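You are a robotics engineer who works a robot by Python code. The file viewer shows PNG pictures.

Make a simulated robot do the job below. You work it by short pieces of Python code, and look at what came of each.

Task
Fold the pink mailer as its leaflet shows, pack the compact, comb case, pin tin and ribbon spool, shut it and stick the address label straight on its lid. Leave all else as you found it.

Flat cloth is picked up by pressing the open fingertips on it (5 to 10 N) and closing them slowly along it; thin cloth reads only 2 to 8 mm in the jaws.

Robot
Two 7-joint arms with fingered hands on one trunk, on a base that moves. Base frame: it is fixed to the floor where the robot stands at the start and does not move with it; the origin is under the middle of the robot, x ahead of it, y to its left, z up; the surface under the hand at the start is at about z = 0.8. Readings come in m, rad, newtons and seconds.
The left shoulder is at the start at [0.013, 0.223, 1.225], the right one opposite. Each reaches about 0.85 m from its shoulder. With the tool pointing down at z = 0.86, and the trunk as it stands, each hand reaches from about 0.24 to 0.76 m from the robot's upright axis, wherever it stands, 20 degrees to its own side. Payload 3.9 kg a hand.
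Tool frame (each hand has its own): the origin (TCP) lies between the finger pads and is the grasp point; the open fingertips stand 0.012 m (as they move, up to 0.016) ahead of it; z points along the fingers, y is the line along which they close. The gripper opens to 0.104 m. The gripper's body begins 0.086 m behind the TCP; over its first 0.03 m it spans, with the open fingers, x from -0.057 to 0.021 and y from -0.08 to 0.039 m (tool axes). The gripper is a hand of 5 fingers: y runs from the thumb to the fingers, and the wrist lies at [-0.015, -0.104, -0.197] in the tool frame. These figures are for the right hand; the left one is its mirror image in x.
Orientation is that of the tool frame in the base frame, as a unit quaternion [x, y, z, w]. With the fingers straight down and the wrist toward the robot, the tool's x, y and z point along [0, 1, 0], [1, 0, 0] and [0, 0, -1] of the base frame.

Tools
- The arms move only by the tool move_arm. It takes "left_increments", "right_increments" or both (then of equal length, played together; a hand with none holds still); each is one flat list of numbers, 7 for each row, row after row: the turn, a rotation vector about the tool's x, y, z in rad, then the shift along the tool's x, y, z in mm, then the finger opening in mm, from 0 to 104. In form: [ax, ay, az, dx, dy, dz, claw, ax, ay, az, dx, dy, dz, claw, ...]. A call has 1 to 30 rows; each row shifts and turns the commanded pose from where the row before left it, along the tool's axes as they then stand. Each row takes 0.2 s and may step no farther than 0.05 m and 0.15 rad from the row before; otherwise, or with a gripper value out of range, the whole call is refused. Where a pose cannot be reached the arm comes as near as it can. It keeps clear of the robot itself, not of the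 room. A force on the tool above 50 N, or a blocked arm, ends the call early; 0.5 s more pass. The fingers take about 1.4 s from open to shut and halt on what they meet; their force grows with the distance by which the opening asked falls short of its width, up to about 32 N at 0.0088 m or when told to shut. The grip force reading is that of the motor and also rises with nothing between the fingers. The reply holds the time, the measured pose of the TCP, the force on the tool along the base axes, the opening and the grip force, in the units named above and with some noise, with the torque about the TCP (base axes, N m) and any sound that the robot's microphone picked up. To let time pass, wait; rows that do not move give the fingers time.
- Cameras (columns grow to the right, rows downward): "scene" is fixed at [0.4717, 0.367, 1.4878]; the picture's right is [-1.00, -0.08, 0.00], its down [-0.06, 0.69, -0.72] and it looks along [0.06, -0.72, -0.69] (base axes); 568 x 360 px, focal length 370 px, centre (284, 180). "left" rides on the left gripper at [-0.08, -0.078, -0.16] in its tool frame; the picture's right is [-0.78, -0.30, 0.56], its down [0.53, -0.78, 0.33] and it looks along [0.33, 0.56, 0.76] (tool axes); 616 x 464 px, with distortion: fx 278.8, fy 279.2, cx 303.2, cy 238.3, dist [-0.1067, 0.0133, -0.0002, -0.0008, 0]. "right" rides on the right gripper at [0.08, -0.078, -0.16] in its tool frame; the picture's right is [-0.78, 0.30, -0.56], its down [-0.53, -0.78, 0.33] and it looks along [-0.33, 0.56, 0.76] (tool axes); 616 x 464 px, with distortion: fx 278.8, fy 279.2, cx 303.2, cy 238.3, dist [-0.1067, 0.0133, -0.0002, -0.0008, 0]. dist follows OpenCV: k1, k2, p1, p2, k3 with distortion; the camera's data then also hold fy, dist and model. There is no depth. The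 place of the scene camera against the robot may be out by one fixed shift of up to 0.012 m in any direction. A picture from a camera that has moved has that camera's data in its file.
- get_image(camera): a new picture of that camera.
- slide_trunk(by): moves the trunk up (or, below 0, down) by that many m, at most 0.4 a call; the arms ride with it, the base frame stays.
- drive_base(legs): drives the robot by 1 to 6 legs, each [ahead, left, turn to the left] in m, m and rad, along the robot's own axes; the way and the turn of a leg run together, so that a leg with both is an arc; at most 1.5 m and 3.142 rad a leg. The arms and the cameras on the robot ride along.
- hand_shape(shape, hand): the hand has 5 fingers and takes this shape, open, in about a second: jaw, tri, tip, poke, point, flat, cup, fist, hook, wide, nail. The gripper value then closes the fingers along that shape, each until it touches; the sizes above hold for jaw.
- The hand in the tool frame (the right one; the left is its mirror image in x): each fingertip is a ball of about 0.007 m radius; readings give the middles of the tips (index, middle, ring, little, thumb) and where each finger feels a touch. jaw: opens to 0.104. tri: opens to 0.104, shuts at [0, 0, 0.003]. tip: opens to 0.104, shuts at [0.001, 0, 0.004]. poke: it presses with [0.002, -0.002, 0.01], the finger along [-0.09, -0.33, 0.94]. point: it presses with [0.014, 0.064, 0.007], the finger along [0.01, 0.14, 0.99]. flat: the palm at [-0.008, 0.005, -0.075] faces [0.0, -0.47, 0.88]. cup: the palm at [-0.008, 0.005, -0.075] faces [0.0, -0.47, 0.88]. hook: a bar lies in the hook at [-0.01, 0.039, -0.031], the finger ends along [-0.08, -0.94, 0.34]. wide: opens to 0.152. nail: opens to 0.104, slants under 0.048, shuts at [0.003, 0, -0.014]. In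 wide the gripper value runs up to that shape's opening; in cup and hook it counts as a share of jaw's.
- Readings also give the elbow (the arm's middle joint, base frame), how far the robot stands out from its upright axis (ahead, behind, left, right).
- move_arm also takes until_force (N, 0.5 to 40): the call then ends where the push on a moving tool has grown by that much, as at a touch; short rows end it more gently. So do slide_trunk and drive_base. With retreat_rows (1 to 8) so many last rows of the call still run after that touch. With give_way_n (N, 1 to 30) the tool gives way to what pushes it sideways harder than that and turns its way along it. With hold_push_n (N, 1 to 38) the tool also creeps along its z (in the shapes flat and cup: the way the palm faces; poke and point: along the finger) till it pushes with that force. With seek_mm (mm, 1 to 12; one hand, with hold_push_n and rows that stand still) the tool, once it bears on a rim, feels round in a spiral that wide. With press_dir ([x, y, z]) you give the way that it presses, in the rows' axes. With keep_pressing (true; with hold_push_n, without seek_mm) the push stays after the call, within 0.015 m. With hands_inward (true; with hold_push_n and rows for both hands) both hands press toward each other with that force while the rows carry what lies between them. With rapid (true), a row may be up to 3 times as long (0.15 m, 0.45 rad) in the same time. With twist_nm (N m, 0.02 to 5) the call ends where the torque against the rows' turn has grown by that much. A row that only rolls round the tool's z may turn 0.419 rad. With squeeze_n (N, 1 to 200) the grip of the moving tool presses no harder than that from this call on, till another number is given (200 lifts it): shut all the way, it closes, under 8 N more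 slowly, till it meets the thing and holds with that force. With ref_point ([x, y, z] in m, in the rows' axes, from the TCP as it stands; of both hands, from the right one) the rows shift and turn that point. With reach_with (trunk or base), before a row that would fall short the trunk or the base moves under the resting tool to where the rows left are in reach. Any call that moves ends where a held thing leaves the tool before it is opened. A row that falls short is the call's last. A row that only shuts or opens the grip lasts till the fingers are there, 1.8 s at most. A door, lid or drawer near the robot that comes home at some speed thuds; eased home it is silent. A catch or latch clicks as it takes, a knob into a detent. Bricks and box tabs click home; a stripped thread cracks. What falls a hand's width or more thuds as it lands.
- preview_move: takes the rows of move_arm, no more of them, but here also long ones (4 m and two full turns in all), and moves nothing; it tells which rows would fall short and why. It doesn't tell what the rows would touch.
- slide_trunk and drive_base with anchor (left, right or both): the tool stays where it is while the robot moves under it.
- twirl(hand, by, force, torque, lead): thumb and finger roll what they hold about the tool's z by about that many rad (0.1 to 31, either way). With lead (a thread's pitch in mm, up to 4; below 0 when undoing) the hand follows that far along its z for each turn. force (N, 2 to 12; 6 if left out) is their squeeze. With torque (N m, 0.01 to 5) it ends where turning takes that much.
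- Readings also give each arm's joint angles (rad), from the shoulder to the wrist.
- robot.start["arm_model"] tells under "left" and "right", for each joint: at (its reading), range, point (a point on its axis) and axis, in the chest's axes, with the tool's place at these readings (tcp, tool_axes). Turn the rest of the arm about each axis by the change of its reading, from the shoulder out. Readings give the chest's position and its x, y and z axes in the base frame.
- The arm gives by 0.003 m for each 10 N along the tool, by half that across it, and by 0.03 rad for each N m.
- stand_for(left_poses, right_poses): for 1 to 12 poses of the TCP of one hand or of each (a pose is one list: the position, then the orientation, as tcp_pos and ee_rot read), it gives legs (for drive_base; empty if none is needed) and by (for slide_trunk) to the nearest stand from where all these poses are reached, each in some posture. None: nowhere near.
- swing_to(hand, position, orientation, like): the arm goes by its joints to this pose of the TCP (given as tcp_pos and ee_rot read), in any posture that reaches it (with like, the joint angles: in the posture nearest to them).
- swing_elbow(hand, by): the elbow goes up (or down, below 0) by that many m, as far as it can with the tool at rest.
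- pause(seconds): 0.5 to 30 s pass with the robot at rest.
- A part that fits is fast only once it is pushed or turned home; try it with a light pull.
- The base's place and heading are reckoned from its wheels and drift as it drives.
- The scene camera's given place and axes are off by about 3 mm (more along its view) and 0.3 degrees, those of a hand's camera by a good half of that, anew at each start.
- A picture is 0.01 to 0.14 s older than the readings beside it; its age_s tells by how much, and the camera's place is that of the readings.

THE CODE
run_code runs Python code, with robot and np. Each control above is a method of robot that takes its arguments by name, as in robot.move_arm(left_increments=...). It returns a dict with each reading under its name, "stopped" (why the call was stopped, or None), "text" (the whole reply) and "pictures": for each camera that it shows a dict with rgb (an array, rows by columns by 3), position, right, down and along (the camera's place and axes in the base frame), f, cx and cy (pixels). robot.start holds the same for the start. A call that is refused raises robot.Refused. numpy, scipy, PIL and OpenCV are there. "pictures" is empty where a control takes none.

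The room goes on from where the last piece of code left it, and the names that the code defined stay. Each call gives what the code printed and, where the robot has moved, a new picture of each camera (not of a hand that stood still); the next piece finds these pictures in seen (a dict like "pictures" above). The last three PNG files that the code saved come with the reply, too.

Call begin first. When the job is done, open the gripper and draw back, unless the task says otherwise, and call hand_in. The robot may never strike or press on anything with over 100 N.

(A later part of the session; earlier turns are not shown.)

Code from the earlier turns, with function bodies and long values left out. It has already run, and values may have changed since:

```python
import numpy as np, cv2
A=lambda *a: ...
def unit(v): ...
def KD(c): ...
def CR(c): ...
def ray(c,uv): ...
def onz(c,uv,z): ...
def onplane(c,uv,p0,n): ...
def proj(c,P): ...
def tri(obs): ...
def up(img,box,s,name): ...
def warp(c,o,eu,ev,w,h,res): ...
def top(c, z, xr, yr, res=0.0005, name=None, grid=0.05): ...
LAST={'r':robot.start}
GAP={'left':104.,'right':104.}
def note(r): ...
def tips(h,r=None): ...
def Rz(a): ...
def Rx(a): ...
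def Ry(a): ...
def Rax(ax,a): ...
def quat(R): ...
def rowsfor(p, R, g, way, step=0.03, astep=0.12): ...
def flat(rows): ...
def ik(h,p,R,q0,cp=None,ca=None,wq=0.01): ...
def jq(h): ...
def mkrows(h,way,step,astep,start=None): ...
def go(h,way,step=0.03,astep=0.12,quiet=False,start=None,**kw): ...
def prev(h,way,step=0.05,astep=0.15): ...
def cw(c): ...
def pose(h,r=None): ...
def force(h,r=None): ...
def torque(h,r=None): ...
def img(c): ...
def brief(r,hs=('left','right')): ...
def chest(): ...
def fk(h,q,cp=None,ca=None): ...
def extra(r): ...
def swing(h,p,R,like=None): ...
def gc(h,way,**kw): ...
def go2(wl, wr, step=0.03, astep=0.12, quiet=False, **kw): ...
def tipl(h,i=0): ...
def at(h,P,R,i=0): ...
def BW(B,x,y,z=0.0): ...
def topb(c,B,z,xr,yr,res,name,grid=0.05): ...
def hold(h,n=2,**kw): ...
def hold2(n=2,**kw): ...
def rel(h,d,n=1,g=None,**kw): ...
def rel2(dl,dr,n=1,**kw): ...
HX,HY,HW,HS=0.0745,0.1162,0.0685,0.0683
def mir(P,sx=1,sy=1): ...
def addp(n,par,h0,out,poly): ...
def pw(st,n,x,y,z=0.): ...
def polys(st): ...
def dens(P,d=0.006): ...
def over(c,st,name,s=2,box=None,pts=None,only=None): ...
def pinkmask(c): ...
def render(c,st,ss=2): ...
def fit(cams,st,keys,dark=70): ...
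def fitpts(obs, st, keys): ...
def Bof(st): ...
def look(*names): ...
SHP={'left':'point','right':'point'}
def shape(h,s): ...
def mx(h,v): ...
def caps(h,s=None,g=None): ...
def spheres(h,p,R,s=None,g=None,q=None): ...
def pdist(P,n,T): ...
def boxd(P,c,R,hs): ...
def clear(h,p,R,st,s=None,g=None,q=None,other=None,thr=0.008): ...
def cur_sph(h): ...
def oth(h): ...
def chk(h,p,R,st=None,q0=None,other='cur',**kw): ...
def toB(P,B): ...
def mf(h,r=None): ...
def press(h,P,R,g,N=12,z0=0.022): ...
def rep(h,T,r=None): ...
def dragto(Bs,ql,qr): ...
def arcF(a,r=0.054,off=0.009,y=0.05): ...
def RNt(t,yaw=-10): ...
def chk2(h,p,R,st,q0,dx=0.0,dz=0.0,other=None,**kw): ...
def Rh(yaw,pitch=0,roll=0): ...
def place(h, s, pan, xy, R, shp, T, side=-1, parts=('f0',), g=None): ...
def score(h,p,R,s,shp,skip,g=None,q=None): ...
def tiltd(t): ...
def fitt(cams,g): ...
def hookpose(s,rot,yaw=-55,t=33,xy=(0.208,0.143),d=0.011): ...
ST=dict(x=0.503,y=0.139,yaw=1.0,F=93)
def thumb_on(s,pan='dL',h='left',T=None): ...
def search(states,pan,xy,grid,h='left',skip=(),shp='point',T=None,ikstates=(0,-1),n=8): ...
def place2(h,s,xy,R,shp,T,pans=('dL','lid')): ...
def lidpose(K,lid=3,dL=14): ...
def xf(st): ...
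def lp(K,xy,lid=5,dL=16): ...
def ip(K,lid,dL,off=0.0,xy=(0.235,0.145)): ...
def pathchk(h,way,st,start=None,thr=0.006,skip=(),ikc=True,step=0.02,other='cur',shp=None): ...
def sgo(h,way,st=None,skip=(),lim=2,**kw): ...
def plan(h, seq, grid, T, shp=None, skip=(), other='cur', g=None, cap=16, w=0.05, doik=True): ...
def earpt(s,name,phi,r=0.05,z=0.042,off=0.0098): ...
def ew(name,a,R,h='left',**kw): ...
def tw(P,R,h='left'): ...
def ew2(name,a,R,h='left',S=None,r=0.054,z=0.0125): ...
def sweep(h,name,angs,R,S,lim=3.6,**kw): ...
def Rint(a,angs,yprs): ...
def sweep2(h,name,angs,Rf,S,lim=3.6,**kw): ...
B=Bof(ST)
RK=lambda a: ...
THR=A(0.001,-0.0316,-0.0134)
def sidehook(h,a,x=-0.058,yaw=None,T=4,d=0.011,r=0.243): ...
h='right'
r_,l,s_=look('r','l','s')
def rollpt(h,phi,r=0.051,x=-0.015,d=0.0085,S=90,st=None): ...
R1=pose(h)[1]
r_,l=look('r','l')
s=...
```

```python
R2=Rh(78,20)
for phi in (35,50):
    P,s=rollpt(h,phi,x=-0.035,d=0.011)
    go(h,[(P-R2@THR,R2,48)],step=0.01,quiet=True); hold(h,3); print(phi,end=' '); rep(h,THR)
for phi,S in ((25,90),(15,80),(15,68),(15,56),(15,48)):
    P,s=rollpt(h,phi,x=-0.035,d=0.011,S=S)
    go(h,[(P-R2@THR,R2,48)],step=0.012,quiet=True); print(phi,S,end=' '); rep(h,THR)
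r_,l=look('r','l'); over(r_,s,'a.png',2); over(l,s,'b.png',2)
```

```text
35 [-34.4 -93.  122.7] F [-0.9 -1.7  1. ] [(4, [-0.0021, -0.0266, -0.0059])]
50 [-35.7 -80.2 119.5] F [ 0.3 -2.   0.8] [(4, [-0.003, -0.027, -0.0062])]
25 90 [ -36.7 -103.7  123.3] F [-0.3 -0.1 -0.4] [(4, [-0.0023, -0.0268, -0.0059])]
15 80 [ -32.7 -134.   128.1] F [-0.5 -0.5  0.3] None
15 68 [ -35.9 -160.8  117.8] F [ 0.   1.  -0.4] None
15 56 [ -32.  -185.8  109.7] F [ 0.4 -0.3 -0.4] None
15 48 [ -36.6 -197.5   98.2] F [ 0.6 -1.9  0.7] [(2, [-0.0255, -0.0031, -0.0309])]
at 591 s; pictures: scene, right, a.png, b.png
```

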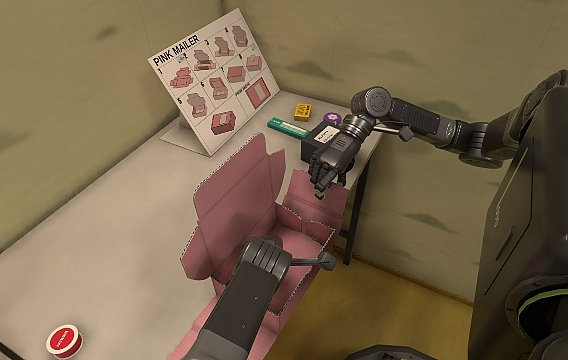

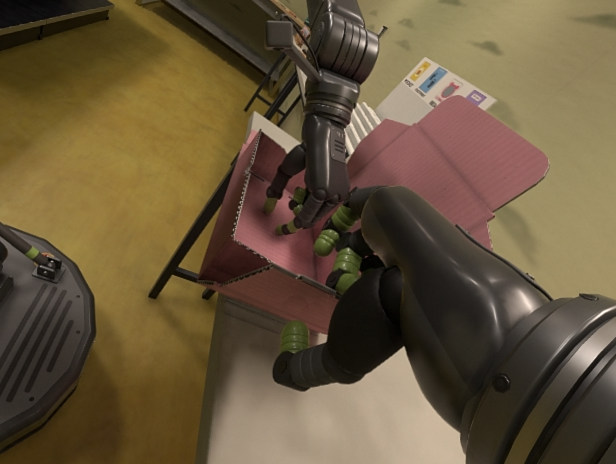

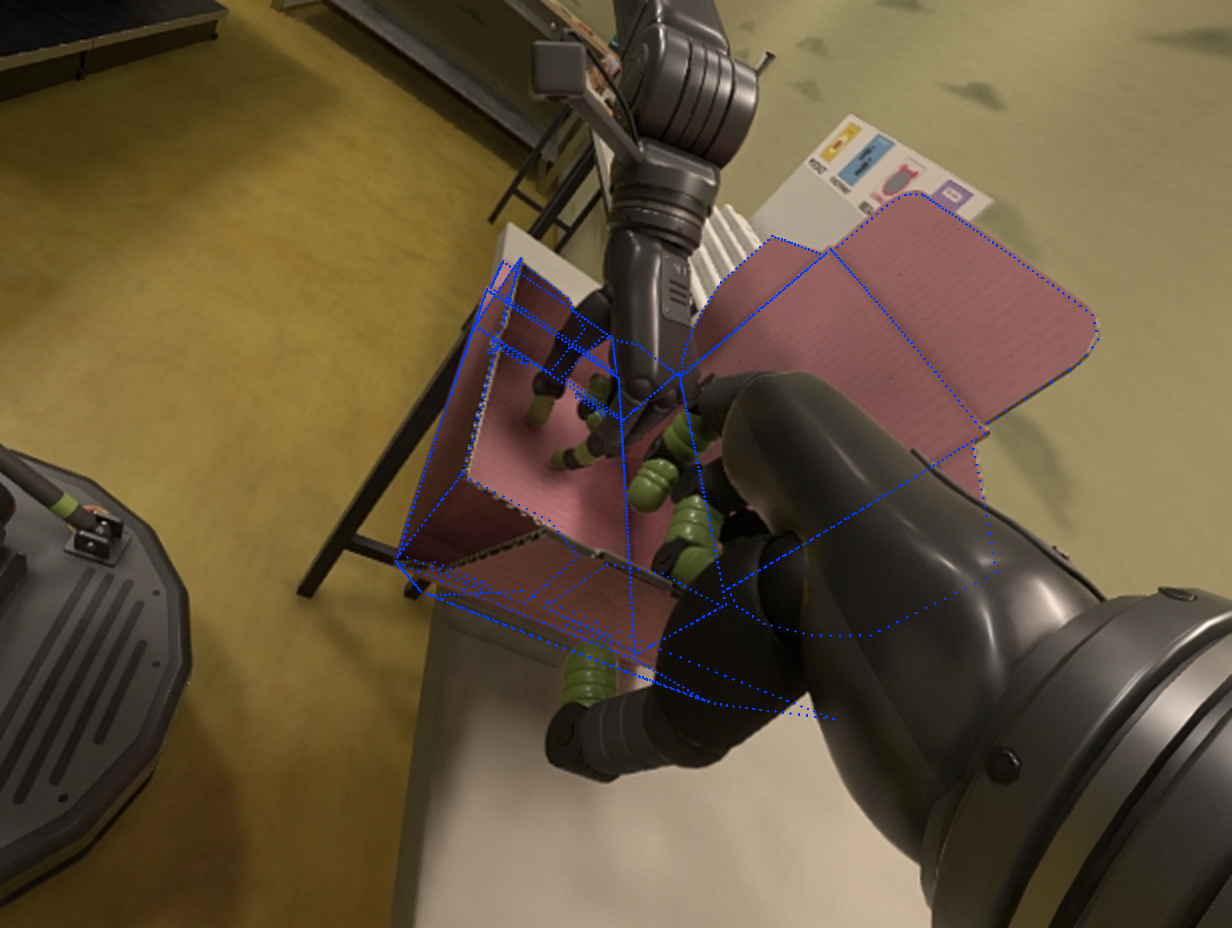

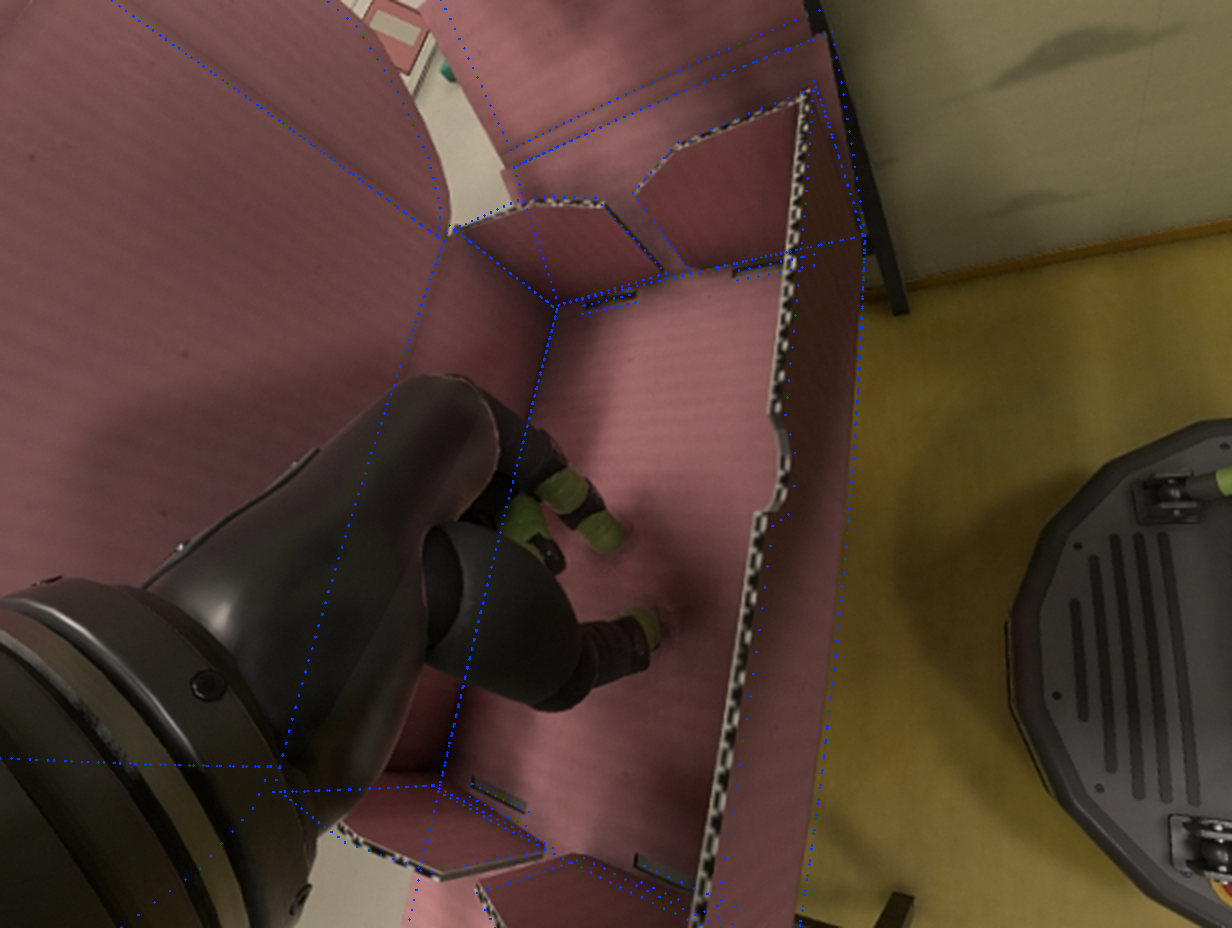

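```python
p,R=pose(h)
go(h,[(p+A(0,0.004,0.03),R,48),(p+A(0,-0.01,0.07),R,48),(p+A(0.01,-0.06,0.07),Rh(86,20),48)],step=0.012,quiet=True); rep(h,THR)
shape(h,'jaw'); SHP[h]='jaw'
go(h,[(None,None,60,4)],quiet=True); print(A(LAST['r']['right_fingertips']),LAST['r']['right_finger_gap'])
r_,l,s_=look('r','l','s')
s=dict(ST,SR=60,TR=25,IR=5)
s=fit([r_,l,s_],s,['SR','TR']); print(s)
over(r_,s,'a.png',2); over(l,s,'b.png',2); over(s_,s,'c.png',4,box=(180,100,400,330))
```

```text
[ -20.  -256.   167.3] F [-0.5 -0.1  0. ] None
right jaw tips [[0.0053, 0.0582, 0.0026], [-0.0108, 0.0518, 0.0038], [-0.029, 0.05, 0.0015], [-0.043, 0.0482, -0.0149], [0.0012, -0.0591, 0.0017]]
    > left_still pressing with: 26
    > left_touch: [[-0.0024, 0.0203, 0.0119], -, -, -, [-0.003, -0.023, 0.012]]
[[ 0.0063  0.0371  0.0035]
 [-0.0116  0.0367  0.004 ]
 [-0.0272  0.0381 -0.0003]
 [-0.0425  0.0405 -0.0113]
 [ 0.0006 -0.0382  0.0034]] 0.0607
{'x': 0.5103, 'y': 0.139, 'yaw': -4.1, 'F': 89, 'K': 86, 'lid': 0, 'dL': 11, 'eFL': 92, 'eKL': 92, 'eFR': 91, 'eKR': 91, 'SR': 57.388, 'TR': 9.1928, 'IR': 5}
at 597 s; pictures: scene, right, a.png, b.png, c.png
```

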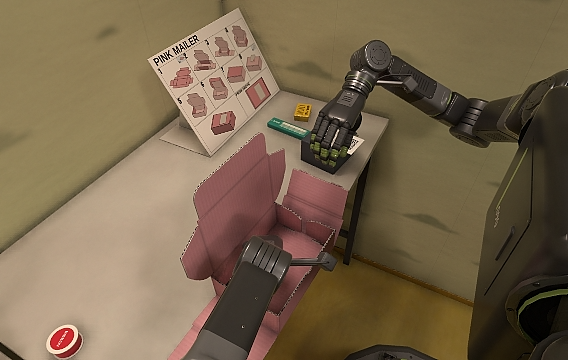

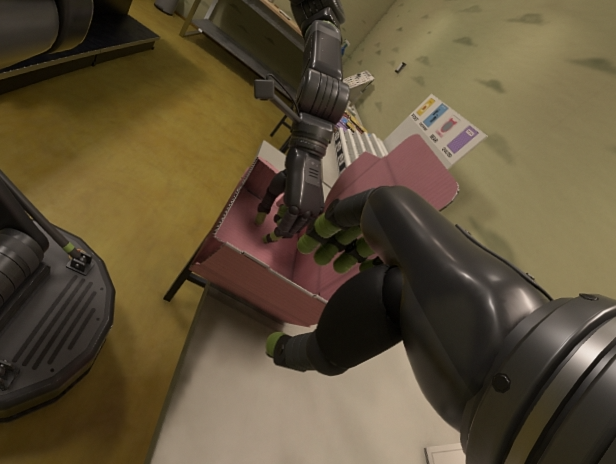

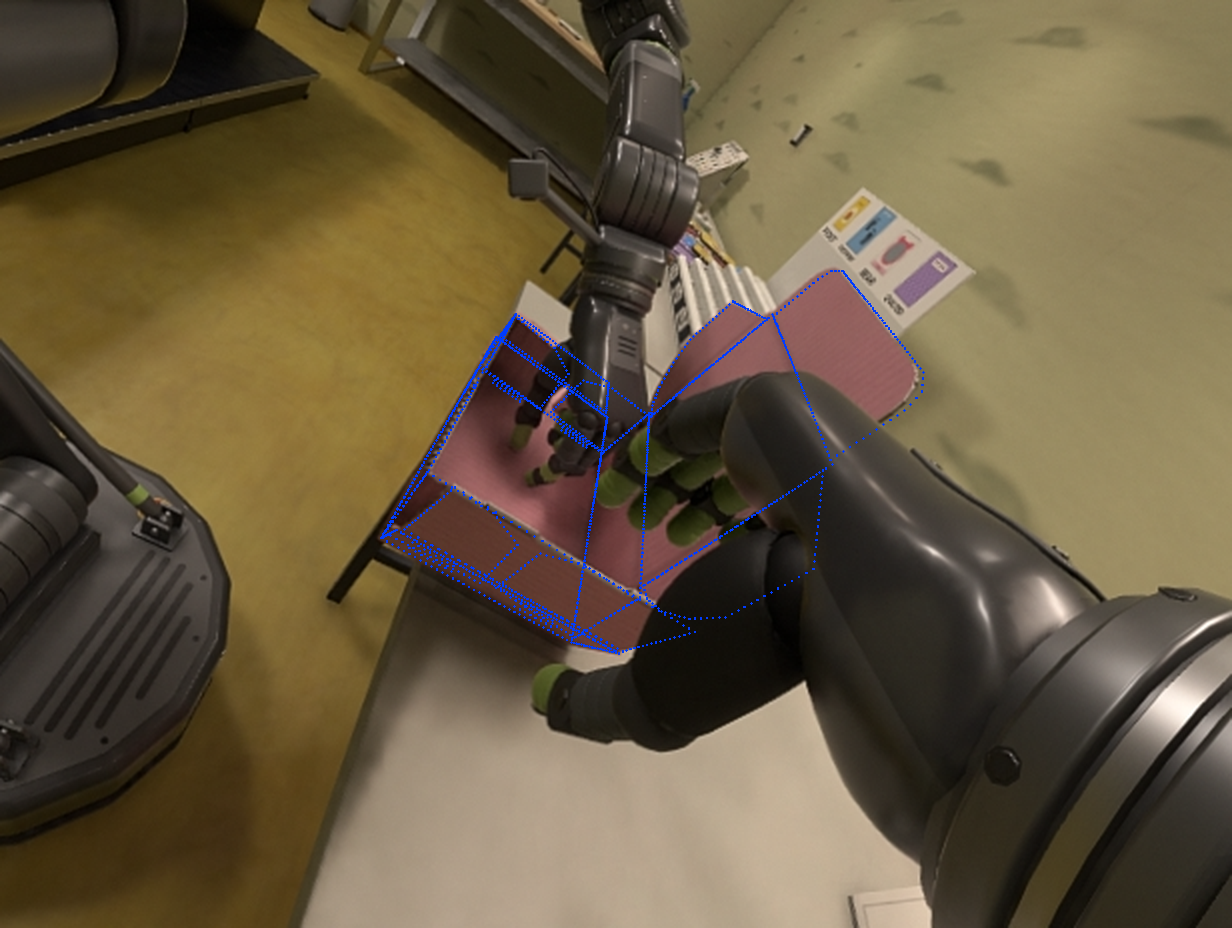

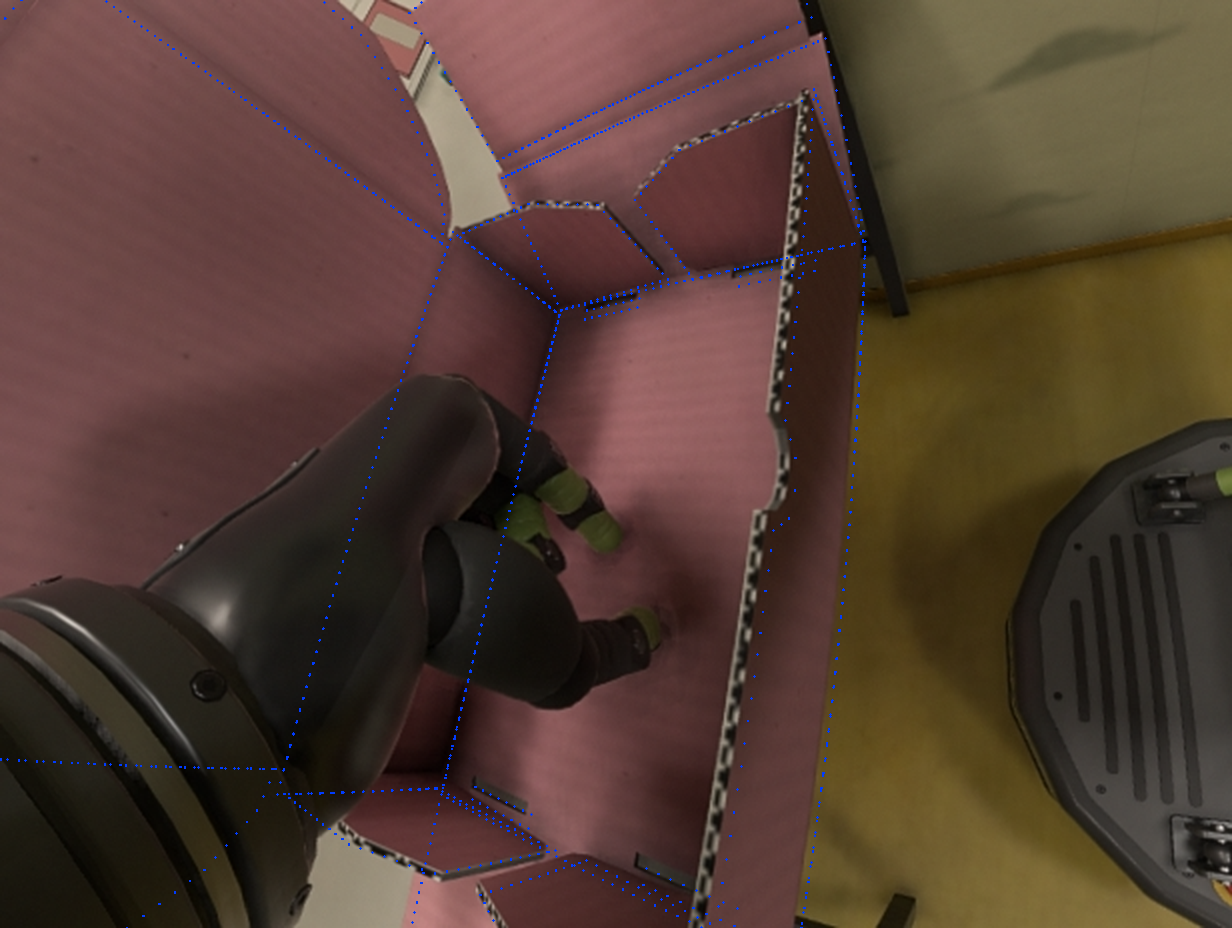

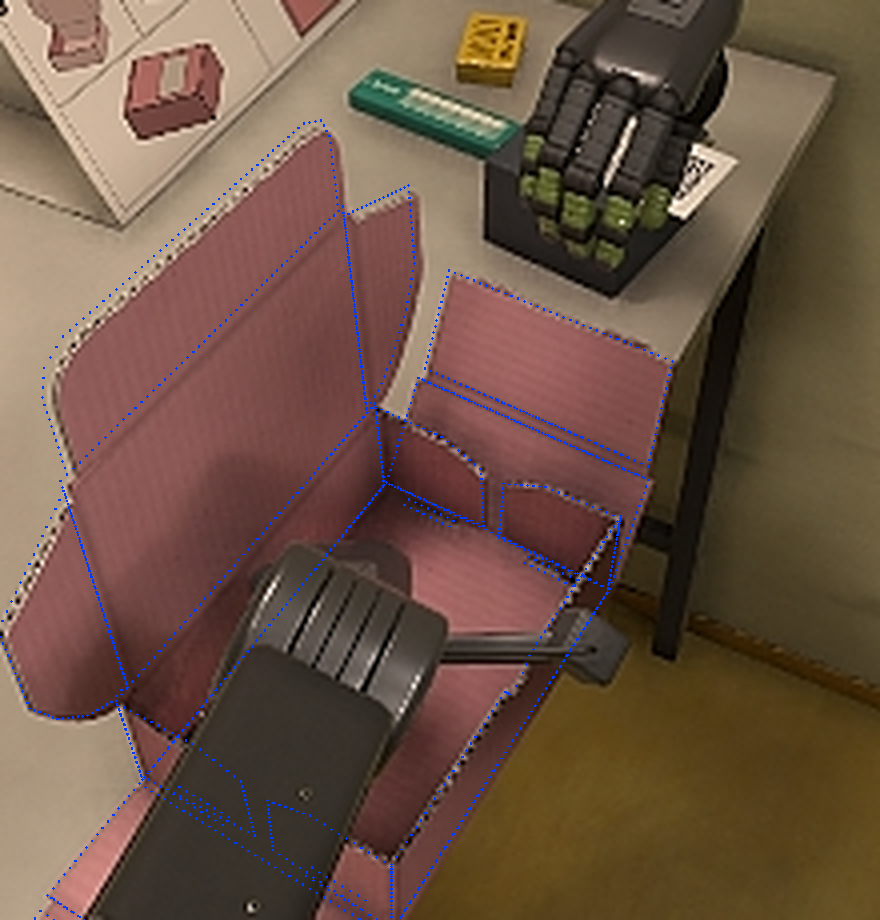

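```python
ST.update(SR=57,TR=9,IR=5)
src='''
def rollpt(h,phi,r=0.051,x=-0.015,d=0.0085,S=90,st=None):
    sg=-1 if h=='right' else 1; n='R' if h=='right' else 'L'
    s=dict(ST if st is None else st); s['S'+n]=S; s['T'+n]=min(90,phi*0.6); s['I'+n]=phi-s['T'+n]
    return pw(s,'I'+n,x,sg*(0.192+r),-d),s
def TF(h,g): return mx(h,A(-0.011,g/2000+0.007,0.004))
def TT(h,g): return mx(h,A(0.0,-g/2000-0.007,0.003))
def jawroll(h,phi,S=90,pitch=25,g=56,r=0.048,d=0.009,x=0.0,zt=None,dy=0.0):
    sg=-1 if h=='right' else 1
    P,s=rollpt(h,phi,r=r,x=x,d=d,S=S)
    if zt is not None:
        F=toB(P,Bof(s)); v=A(sg*(sg*(HY+0.009+dy)-F[1]),F[2]-zt); g=np.linalg.norm(v)*1000-14; pitch=np.degrees(np.arctan2(v[1],v[0]))
    R=Rh(s['yaw']-sg*90,pitch)
    return (P-R@TF(h,g),R,float(max(g,0))),s,pitch
'''
open('lib10.py','w').write(src); exec(src)
SEQ=[dict(phi=14,S=57,pitch=36,g=50,d=0.022),dict(phi=14,S=60,pitch=36,g=50),dict(phi=16,S=72,pitch=34,g=50),dict(phi=18,S=84,pitch=30,g=52),dict(phi=30,pitch=28,g=54),dict(phi=50,pitch=26,g=56),dict(phi=70,pitch=26,g=58),
     dict(phi=90,zt=0.048,dy=0.003),dict(phi=105,zt=0.044),dict(phi=120,zt=0.04),dict(phi=135,zt=0.036),dict(phi=150,zt=0.032),dict(phi=165,zt=0.028),dict(phi=178,zt=0.026)]
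q=jq(h); o=cur_sph('left')
for k in SEQ:
    w,s,pt=jawroll(h,**k); print(k['phi'],'pitch %.0f gap %.0f'%(pt,w[2]),(toB(w[0]+w[1]@TF(h,w[2]),B)*1000).round(0),(toB(w[0]+w[1]@TT(h,w[2]),B)*1000).round(0),end=''); q=chk(h,w[0],w[1],s,q0=q,other=o,g=w[2],thr=0.008)
```

```text
14 pitch 36 gap 50 [  -0. -193.  102.] [ -11. -245.   66.]  p [ 0.484 -0.081  0.889] ik 0.0mm 0.0deg [ 0.16  0.67  0.01  1.7   1.93 -1.5  -1.3 ] el [ 0.19 -0.29  0.93] {}
14 pitch 36 gap 50 [  -0. -175.  110.] [ -11. -227.   73.]  p [ 0.485 -0.063  0.896] ik 0.0mm 0.0deg [ 0.18  0.66 -0.01  1.74  1.91 -1.47 -1.25] el [ 0.19 -0.29  0.93] {'f0-IR': 1, 'f1-IR': 1, 'f2-IR': 2, 'f3-IR': 8}
16 pitch 34 gap 50 [   0. -149.  120.] [ -11. -203.   85.]  p [ 0.487 -0.038  0.907] ik 0.0mm 0.0deg [ 0.22  0.64 -0.06  1.81  1.85 -1.43 -1.15] el [ 0.2  -0.28  0.93] {'f0-IR': 2, 'f1-IR': 1, 'f2-IR': 3}
18 pitch 30 gap 52 [   0. -122.  124.] [ -11. -179.   92.]  p [ 0.488 -0.012  0.913] ik 0.0mm 0.0deg [ 0.27  0.63 -0.13  1.88  1.75 -1.4  -1.04] el [ 0.22 -0.28  0.93] {'f0-IR': 2, 'f1-IR': 1, 'f2-IR': 4}
30 pitch 28 gap 54 [ -0. -98. 122.] [ -11. -158.   90.]  p [0.49  0.011 0.911] ik 0.0mm 0.0deg [ 0.31  0.6  -0.2   1.91  1.68 -1.38 -0.98] el [ 0.23 -0.27  0.92] {'f0-IR': 2, 'f1-IR': 1, 'f2-IR': 4}
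50 pitch 26 gap 56 [  0. -81. 113.] [ -11. -145.   83.]  p [0.491 0.025 0.903] ik 0.0mm 0.0deg [ 0.33  0.58 -0.25  1.91  1.61 -1.36 -0.94] el [ 0.23 -0.26  0.92] {'f0-IR': 2, 'f1-IR': 1, 'f2-IR': 5}
70 pitch 26 gap 58 [  0. -69.  99.] [ -11. -134.   68.]  p [0.492 0.037 0.889] ik 0.0mm 0.0deg [ 0.32  0.55 -0.28  1.9   1.58 -1.34 -0.96] el [ 0.23 -0.26  0.92] {'f0-IR': 2, 'f1-IR': 1, 'f2-IR': 5}
90 pitch 27 gap 60 [  0. -62.  82.] [ -11. -129.   49.]  p [0.492 0.043 0.87 ] ik 0.0mm 0.0deg [ 0.3   0.53 -0.29  1.86  1.57 -1.32 -1.02] el [ 0.23 -0.25  0.91] {'thumb-eFR': 8, 'thumb-SR': 4, 'f0-IR': 2, 'f1-IR': 1, 'f2-IR': 5}
105 pitch 20 gap 55 [  0. -61.  68.] [ -11. -126.   45.]  p [0.493 0.046 0.862] ik 0.0mm 0.0deg [ 0.34  0.53 -0.35  1.88  1.46 -1.34 -0.93] el [ 0.24 -0.25  0.91] {'thumb-eFR': 5, 'thumb-SR': 1, 'f0-IR': 2, 'f1-IR': 1, 'f2-IR': 4}
120 pitch 13 gap 50 [  0. -63.  54.] [ -11. -125.   41.]  p [0.493 0.045 0.853] ik 0.0mm 0.0deg [ 0.4   0.53 -0.42  1.9   1.35 -1.39 -0.84] el [ 0.25 -0.25  0.92] {'thumb-eFR': 4, 'thumb-SR': 0, 'f0-IR': 2, 'f1-IR': 1, 'f2-IR': 4}
135 pitch 6 gap 43 [ -0. -68.  42.] [ -11. -125.   37.]  p [0.492 0.043 0.845] ik 0.0mm 0.0deg [ 0.45  0.53 -0.49  1.91  1.25 -1.44 -0.76] el [ 0.27 -0.24  0.92] {'thumb-eFR': 4, 'thumb-SR': 0, 'f0-IR': 2, 'f1-IR': 1, 'f2-IR': 4}
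150 pitch -1 gap 34 [  0. -77.  31.] [ -11. -125.   33.]  p [0.492 0.039 0.838] ik 0.0mm 0.0deg [ 0.5   0.52 -0.56  1.91  1.16 -1.51 -0.7 ] el [ 0.28 -0.24  0.93] {'thumb-eFR': 4, 'thumb-SR': 0, 'thumb-TR': 7, 'f0-IR': 2, 'f1-IR': 1, 'f2-IR': 3}
165 pitch -6 gap 24 [  0. -88.  24.] [ -11. -125.   29.]  p [0.492 0.034 0.832] ik 0.0mm 0.0deg [ 0.53  0.51 -0.6   1.91  1.1  -1.55 -0.66] el [ 0.29 -0.24  0.93] {'thumb-eFR': 4, 'thumb-SR': 0, 'f0-IR': 1, 'f1-IR': 1, 'f2-IR': 2}
178 pitch -11 gap 14 [  0. -98.  21.] [ -11. -125.   27.]  p [0.491 0.029 0.829] ik 0.0mm 0.0deg [ 0.57  0.5  -0.65  1.9   1.05 -1.62 -0.62] el [ 0.3  -0.23  0.94] {'f0-eFR': 7, 'thumb-eFR': 3, 'f1-eFR': 7, 'f1-eKR': 8, 'f2-eKR': 7, 'thumb-SR': 0, 'thumb-TR': 7, 'f0-IR': 1, 'f1-IR': 1, 'f2-IR': 2, 'f3-IR': 6}
at 597 s; pictures: none, as the robot has not moved
```

```python
SEQ=[dict(phi=14,S=57,pitch=36,g=56,d=0.024),dict(phi=14,S=60,pitch=36,g=56),dict(phi=16,S=72,pitch=34,g=56),dict(phi=18,S=84,pitch=30,g=56),dict(phi=30,pitch=28,g=56),dict(phi=50,pitch=26,g=56),dict(phi=70,pitch=26,g=56)]
w,s,pt=jawroll(h,**SEQ[0])
sgo(h,[(w[0]+A(0,-0.012,0.05),w[1],56),w])
for k in SEQ[1:]:
    w,s,pt=jawroll(h,**k); go(h,[w],step=0.01,quiet=True,until_force=8); print(k['phi'],LAST['r']['stopped'],end=' '); rep(h,TF(h,56))
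    if LAST['r']['stopped']: break
r_,l,s_=look('r','l','s')
over(r_,s,'a.png',2); over(l,s,'b.png',2); over(s_,s,'c.png',4,box=(180,100,400,330))
```

```text
path right ikerr 0 q [ 0.16  0.67  0.02  1.69  1.94 -1.51 -1.31] {}
t=598.0 stop=None
  r p=[ 0.4843 -0.0867  0.8873] F=[-0.3 -0.9  0.6] T=[ 0.    0.   -0.02] gap=55.7 gf=0.1 el=[ 0.19 -0.3   0.93]
    err mm [ 1.1 -1.5  1. ] deg 0.4 q [ 0.17  0.68  0.01  1.69  1.94 -1.51 -1.3 ]
    > left_still pressing with: 26
    > left_touch: [[-0.0026, 0.0215, 0.0118], -, -, -, [-0.0036, -0.023, 0.0123]]
14 None [   0.9 -174.8  108.1] F [ 0.4  0.4 -0.3] None
16 None [   0.2 -150.1  120.7] F [-0.2  0.9 -0.7] None
18 None [   0.1 -121.7  123.4] F [-0.4 -1.8  0.2] None
30 None [ -0.8 -96.9 122.6] F [ 1.1 -0.4  0.3] [(0, [0.0102, 0.0363, 0.0118])]
50 None [  0.1 -79.8 111.9] F [-1.2 -1.1  0.6] [(0, [0.0103, 0.0366, 0.0123])]
70 None [  0.3 -69.3  98.4] F [ 0.2 -1.5  1. ] [(1, [-0.0082, 0.0332, 0.0127])]
at 607 s; pictures: scene, right, a.png, b.png, c.png
```

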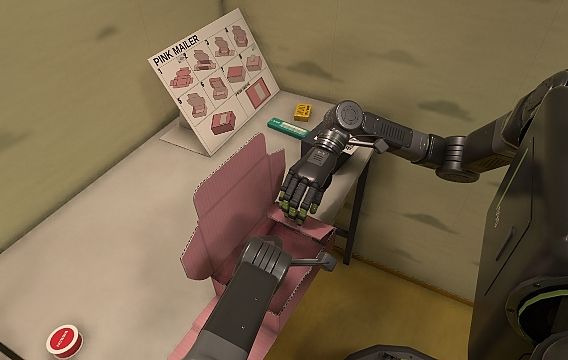

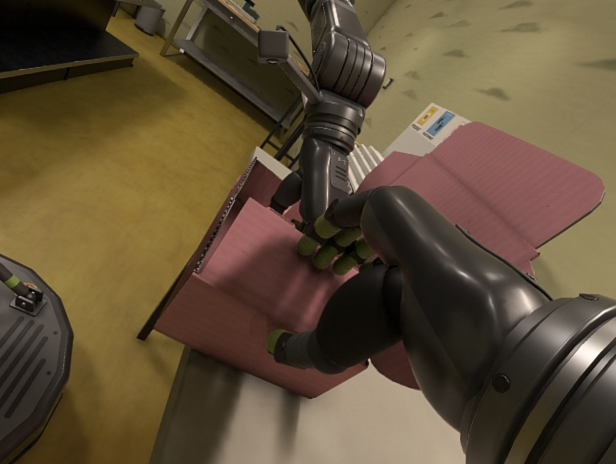

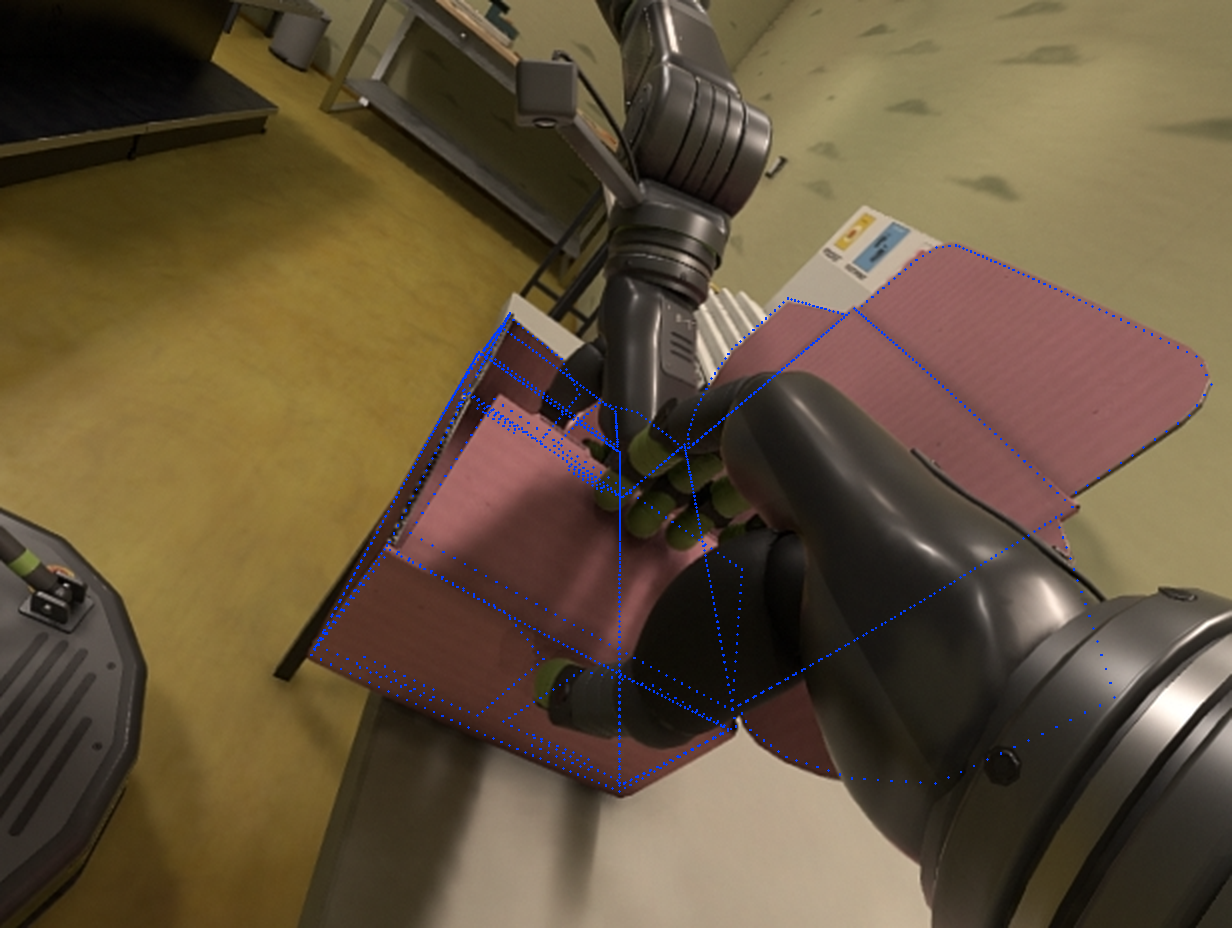

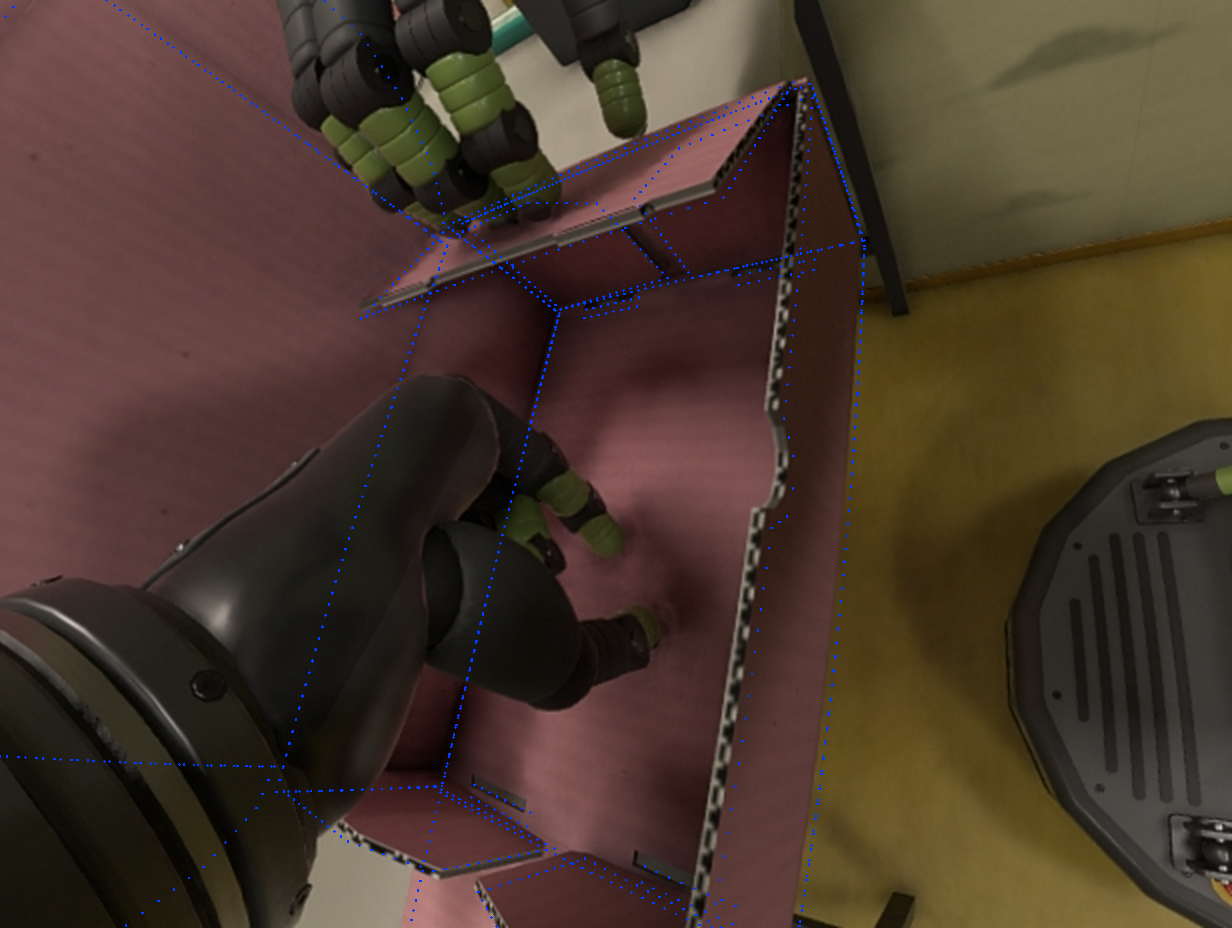

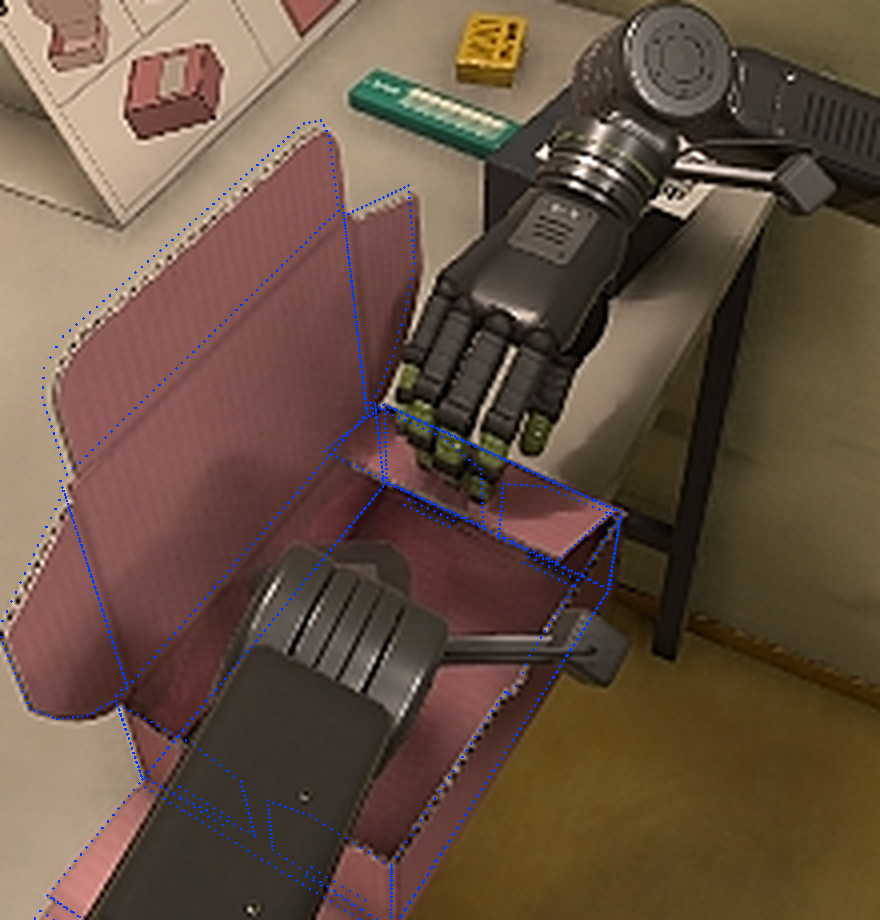

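```python
def step_roll(h,k,uf=10):
    w,s,pt=jawroll(h,**k); g=w[2]
    if abs(g-GAP[h])<3.2: g=GAP[h]
    go(h,[(w[0],w[1],g)],step=0.006,quiet=True,until_force=uf); r=LAST['r']
    T=tips(h); print(k['phi'],r['stopped'],'gap %.1f/%.1f gf %.1f'%(g,r[h+'_finger_gap']*1000,r[h+'_gripper_force']),'mid',(toB(T[1],B)*1000).round(0),'th',(toB(T[4],B)*1000).round(0),'F',(Rz(B[2]).T@mf(h)).round(1),[i for i,x in enumerate(r.get(h+'_touch') or []) if x is not None],[l for l in r['text'].split('\n') if 'sound' in l or 'click' in l])
    return s
for k in [dict(phi=80,pitch=26,g=60),dict(phi=90,zt=0.048,dy=0.003),dict(phi=105,zt=0.044,dy=0.002),dict(phi=120,zt=0.04,dy=0.001),dict(phi=135,zt=0.036,dy=0.001)]:
    s=step_roll(h,k)
    if LAST['r']['stopped']: break
r_,l,s_=look('r','l','s')
over(r_,s,'a.png',2); over(l,s,'b.png',2); over(s_,s,'c.png',4,box=(180,100,400,330))
```

```text
80 None gap 60.0/61.7 gf 0.1 mid [  0. -65.  93.] th [ -10. -134.   58.] F [-0.3 -1.4  1.4] [0, 1] []
90 None gap 60.0/61.4 gf 0.1 mid [ -0. -62.  80.] th [ -11. -130.   46.] F [0.4 0.4 1.8] [1] []
105 None gap 56.6/57.3 gf 0.0 mid [ -1. -61.  69.] th [ -11. -129.   46.] F [-0.8 -0.9  2.5] [1] []
120 None gap 50.8/45.2 gf 2.0 mid [ -0. -66.  53.] th [ -10. -126.   42.] F [-0.5 -3.   4.6] [0, 1, 4] []
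135 None gap 44.0/40.6 gf 3.1 mid [  1. -69.  44.] th [ -10. -126.   39.] F [ 0.6 -2.9  4.6] [0, 1, 2, 4] []
at 612 s; pictures: scene, right, left, a.png, b.png, c.png
```

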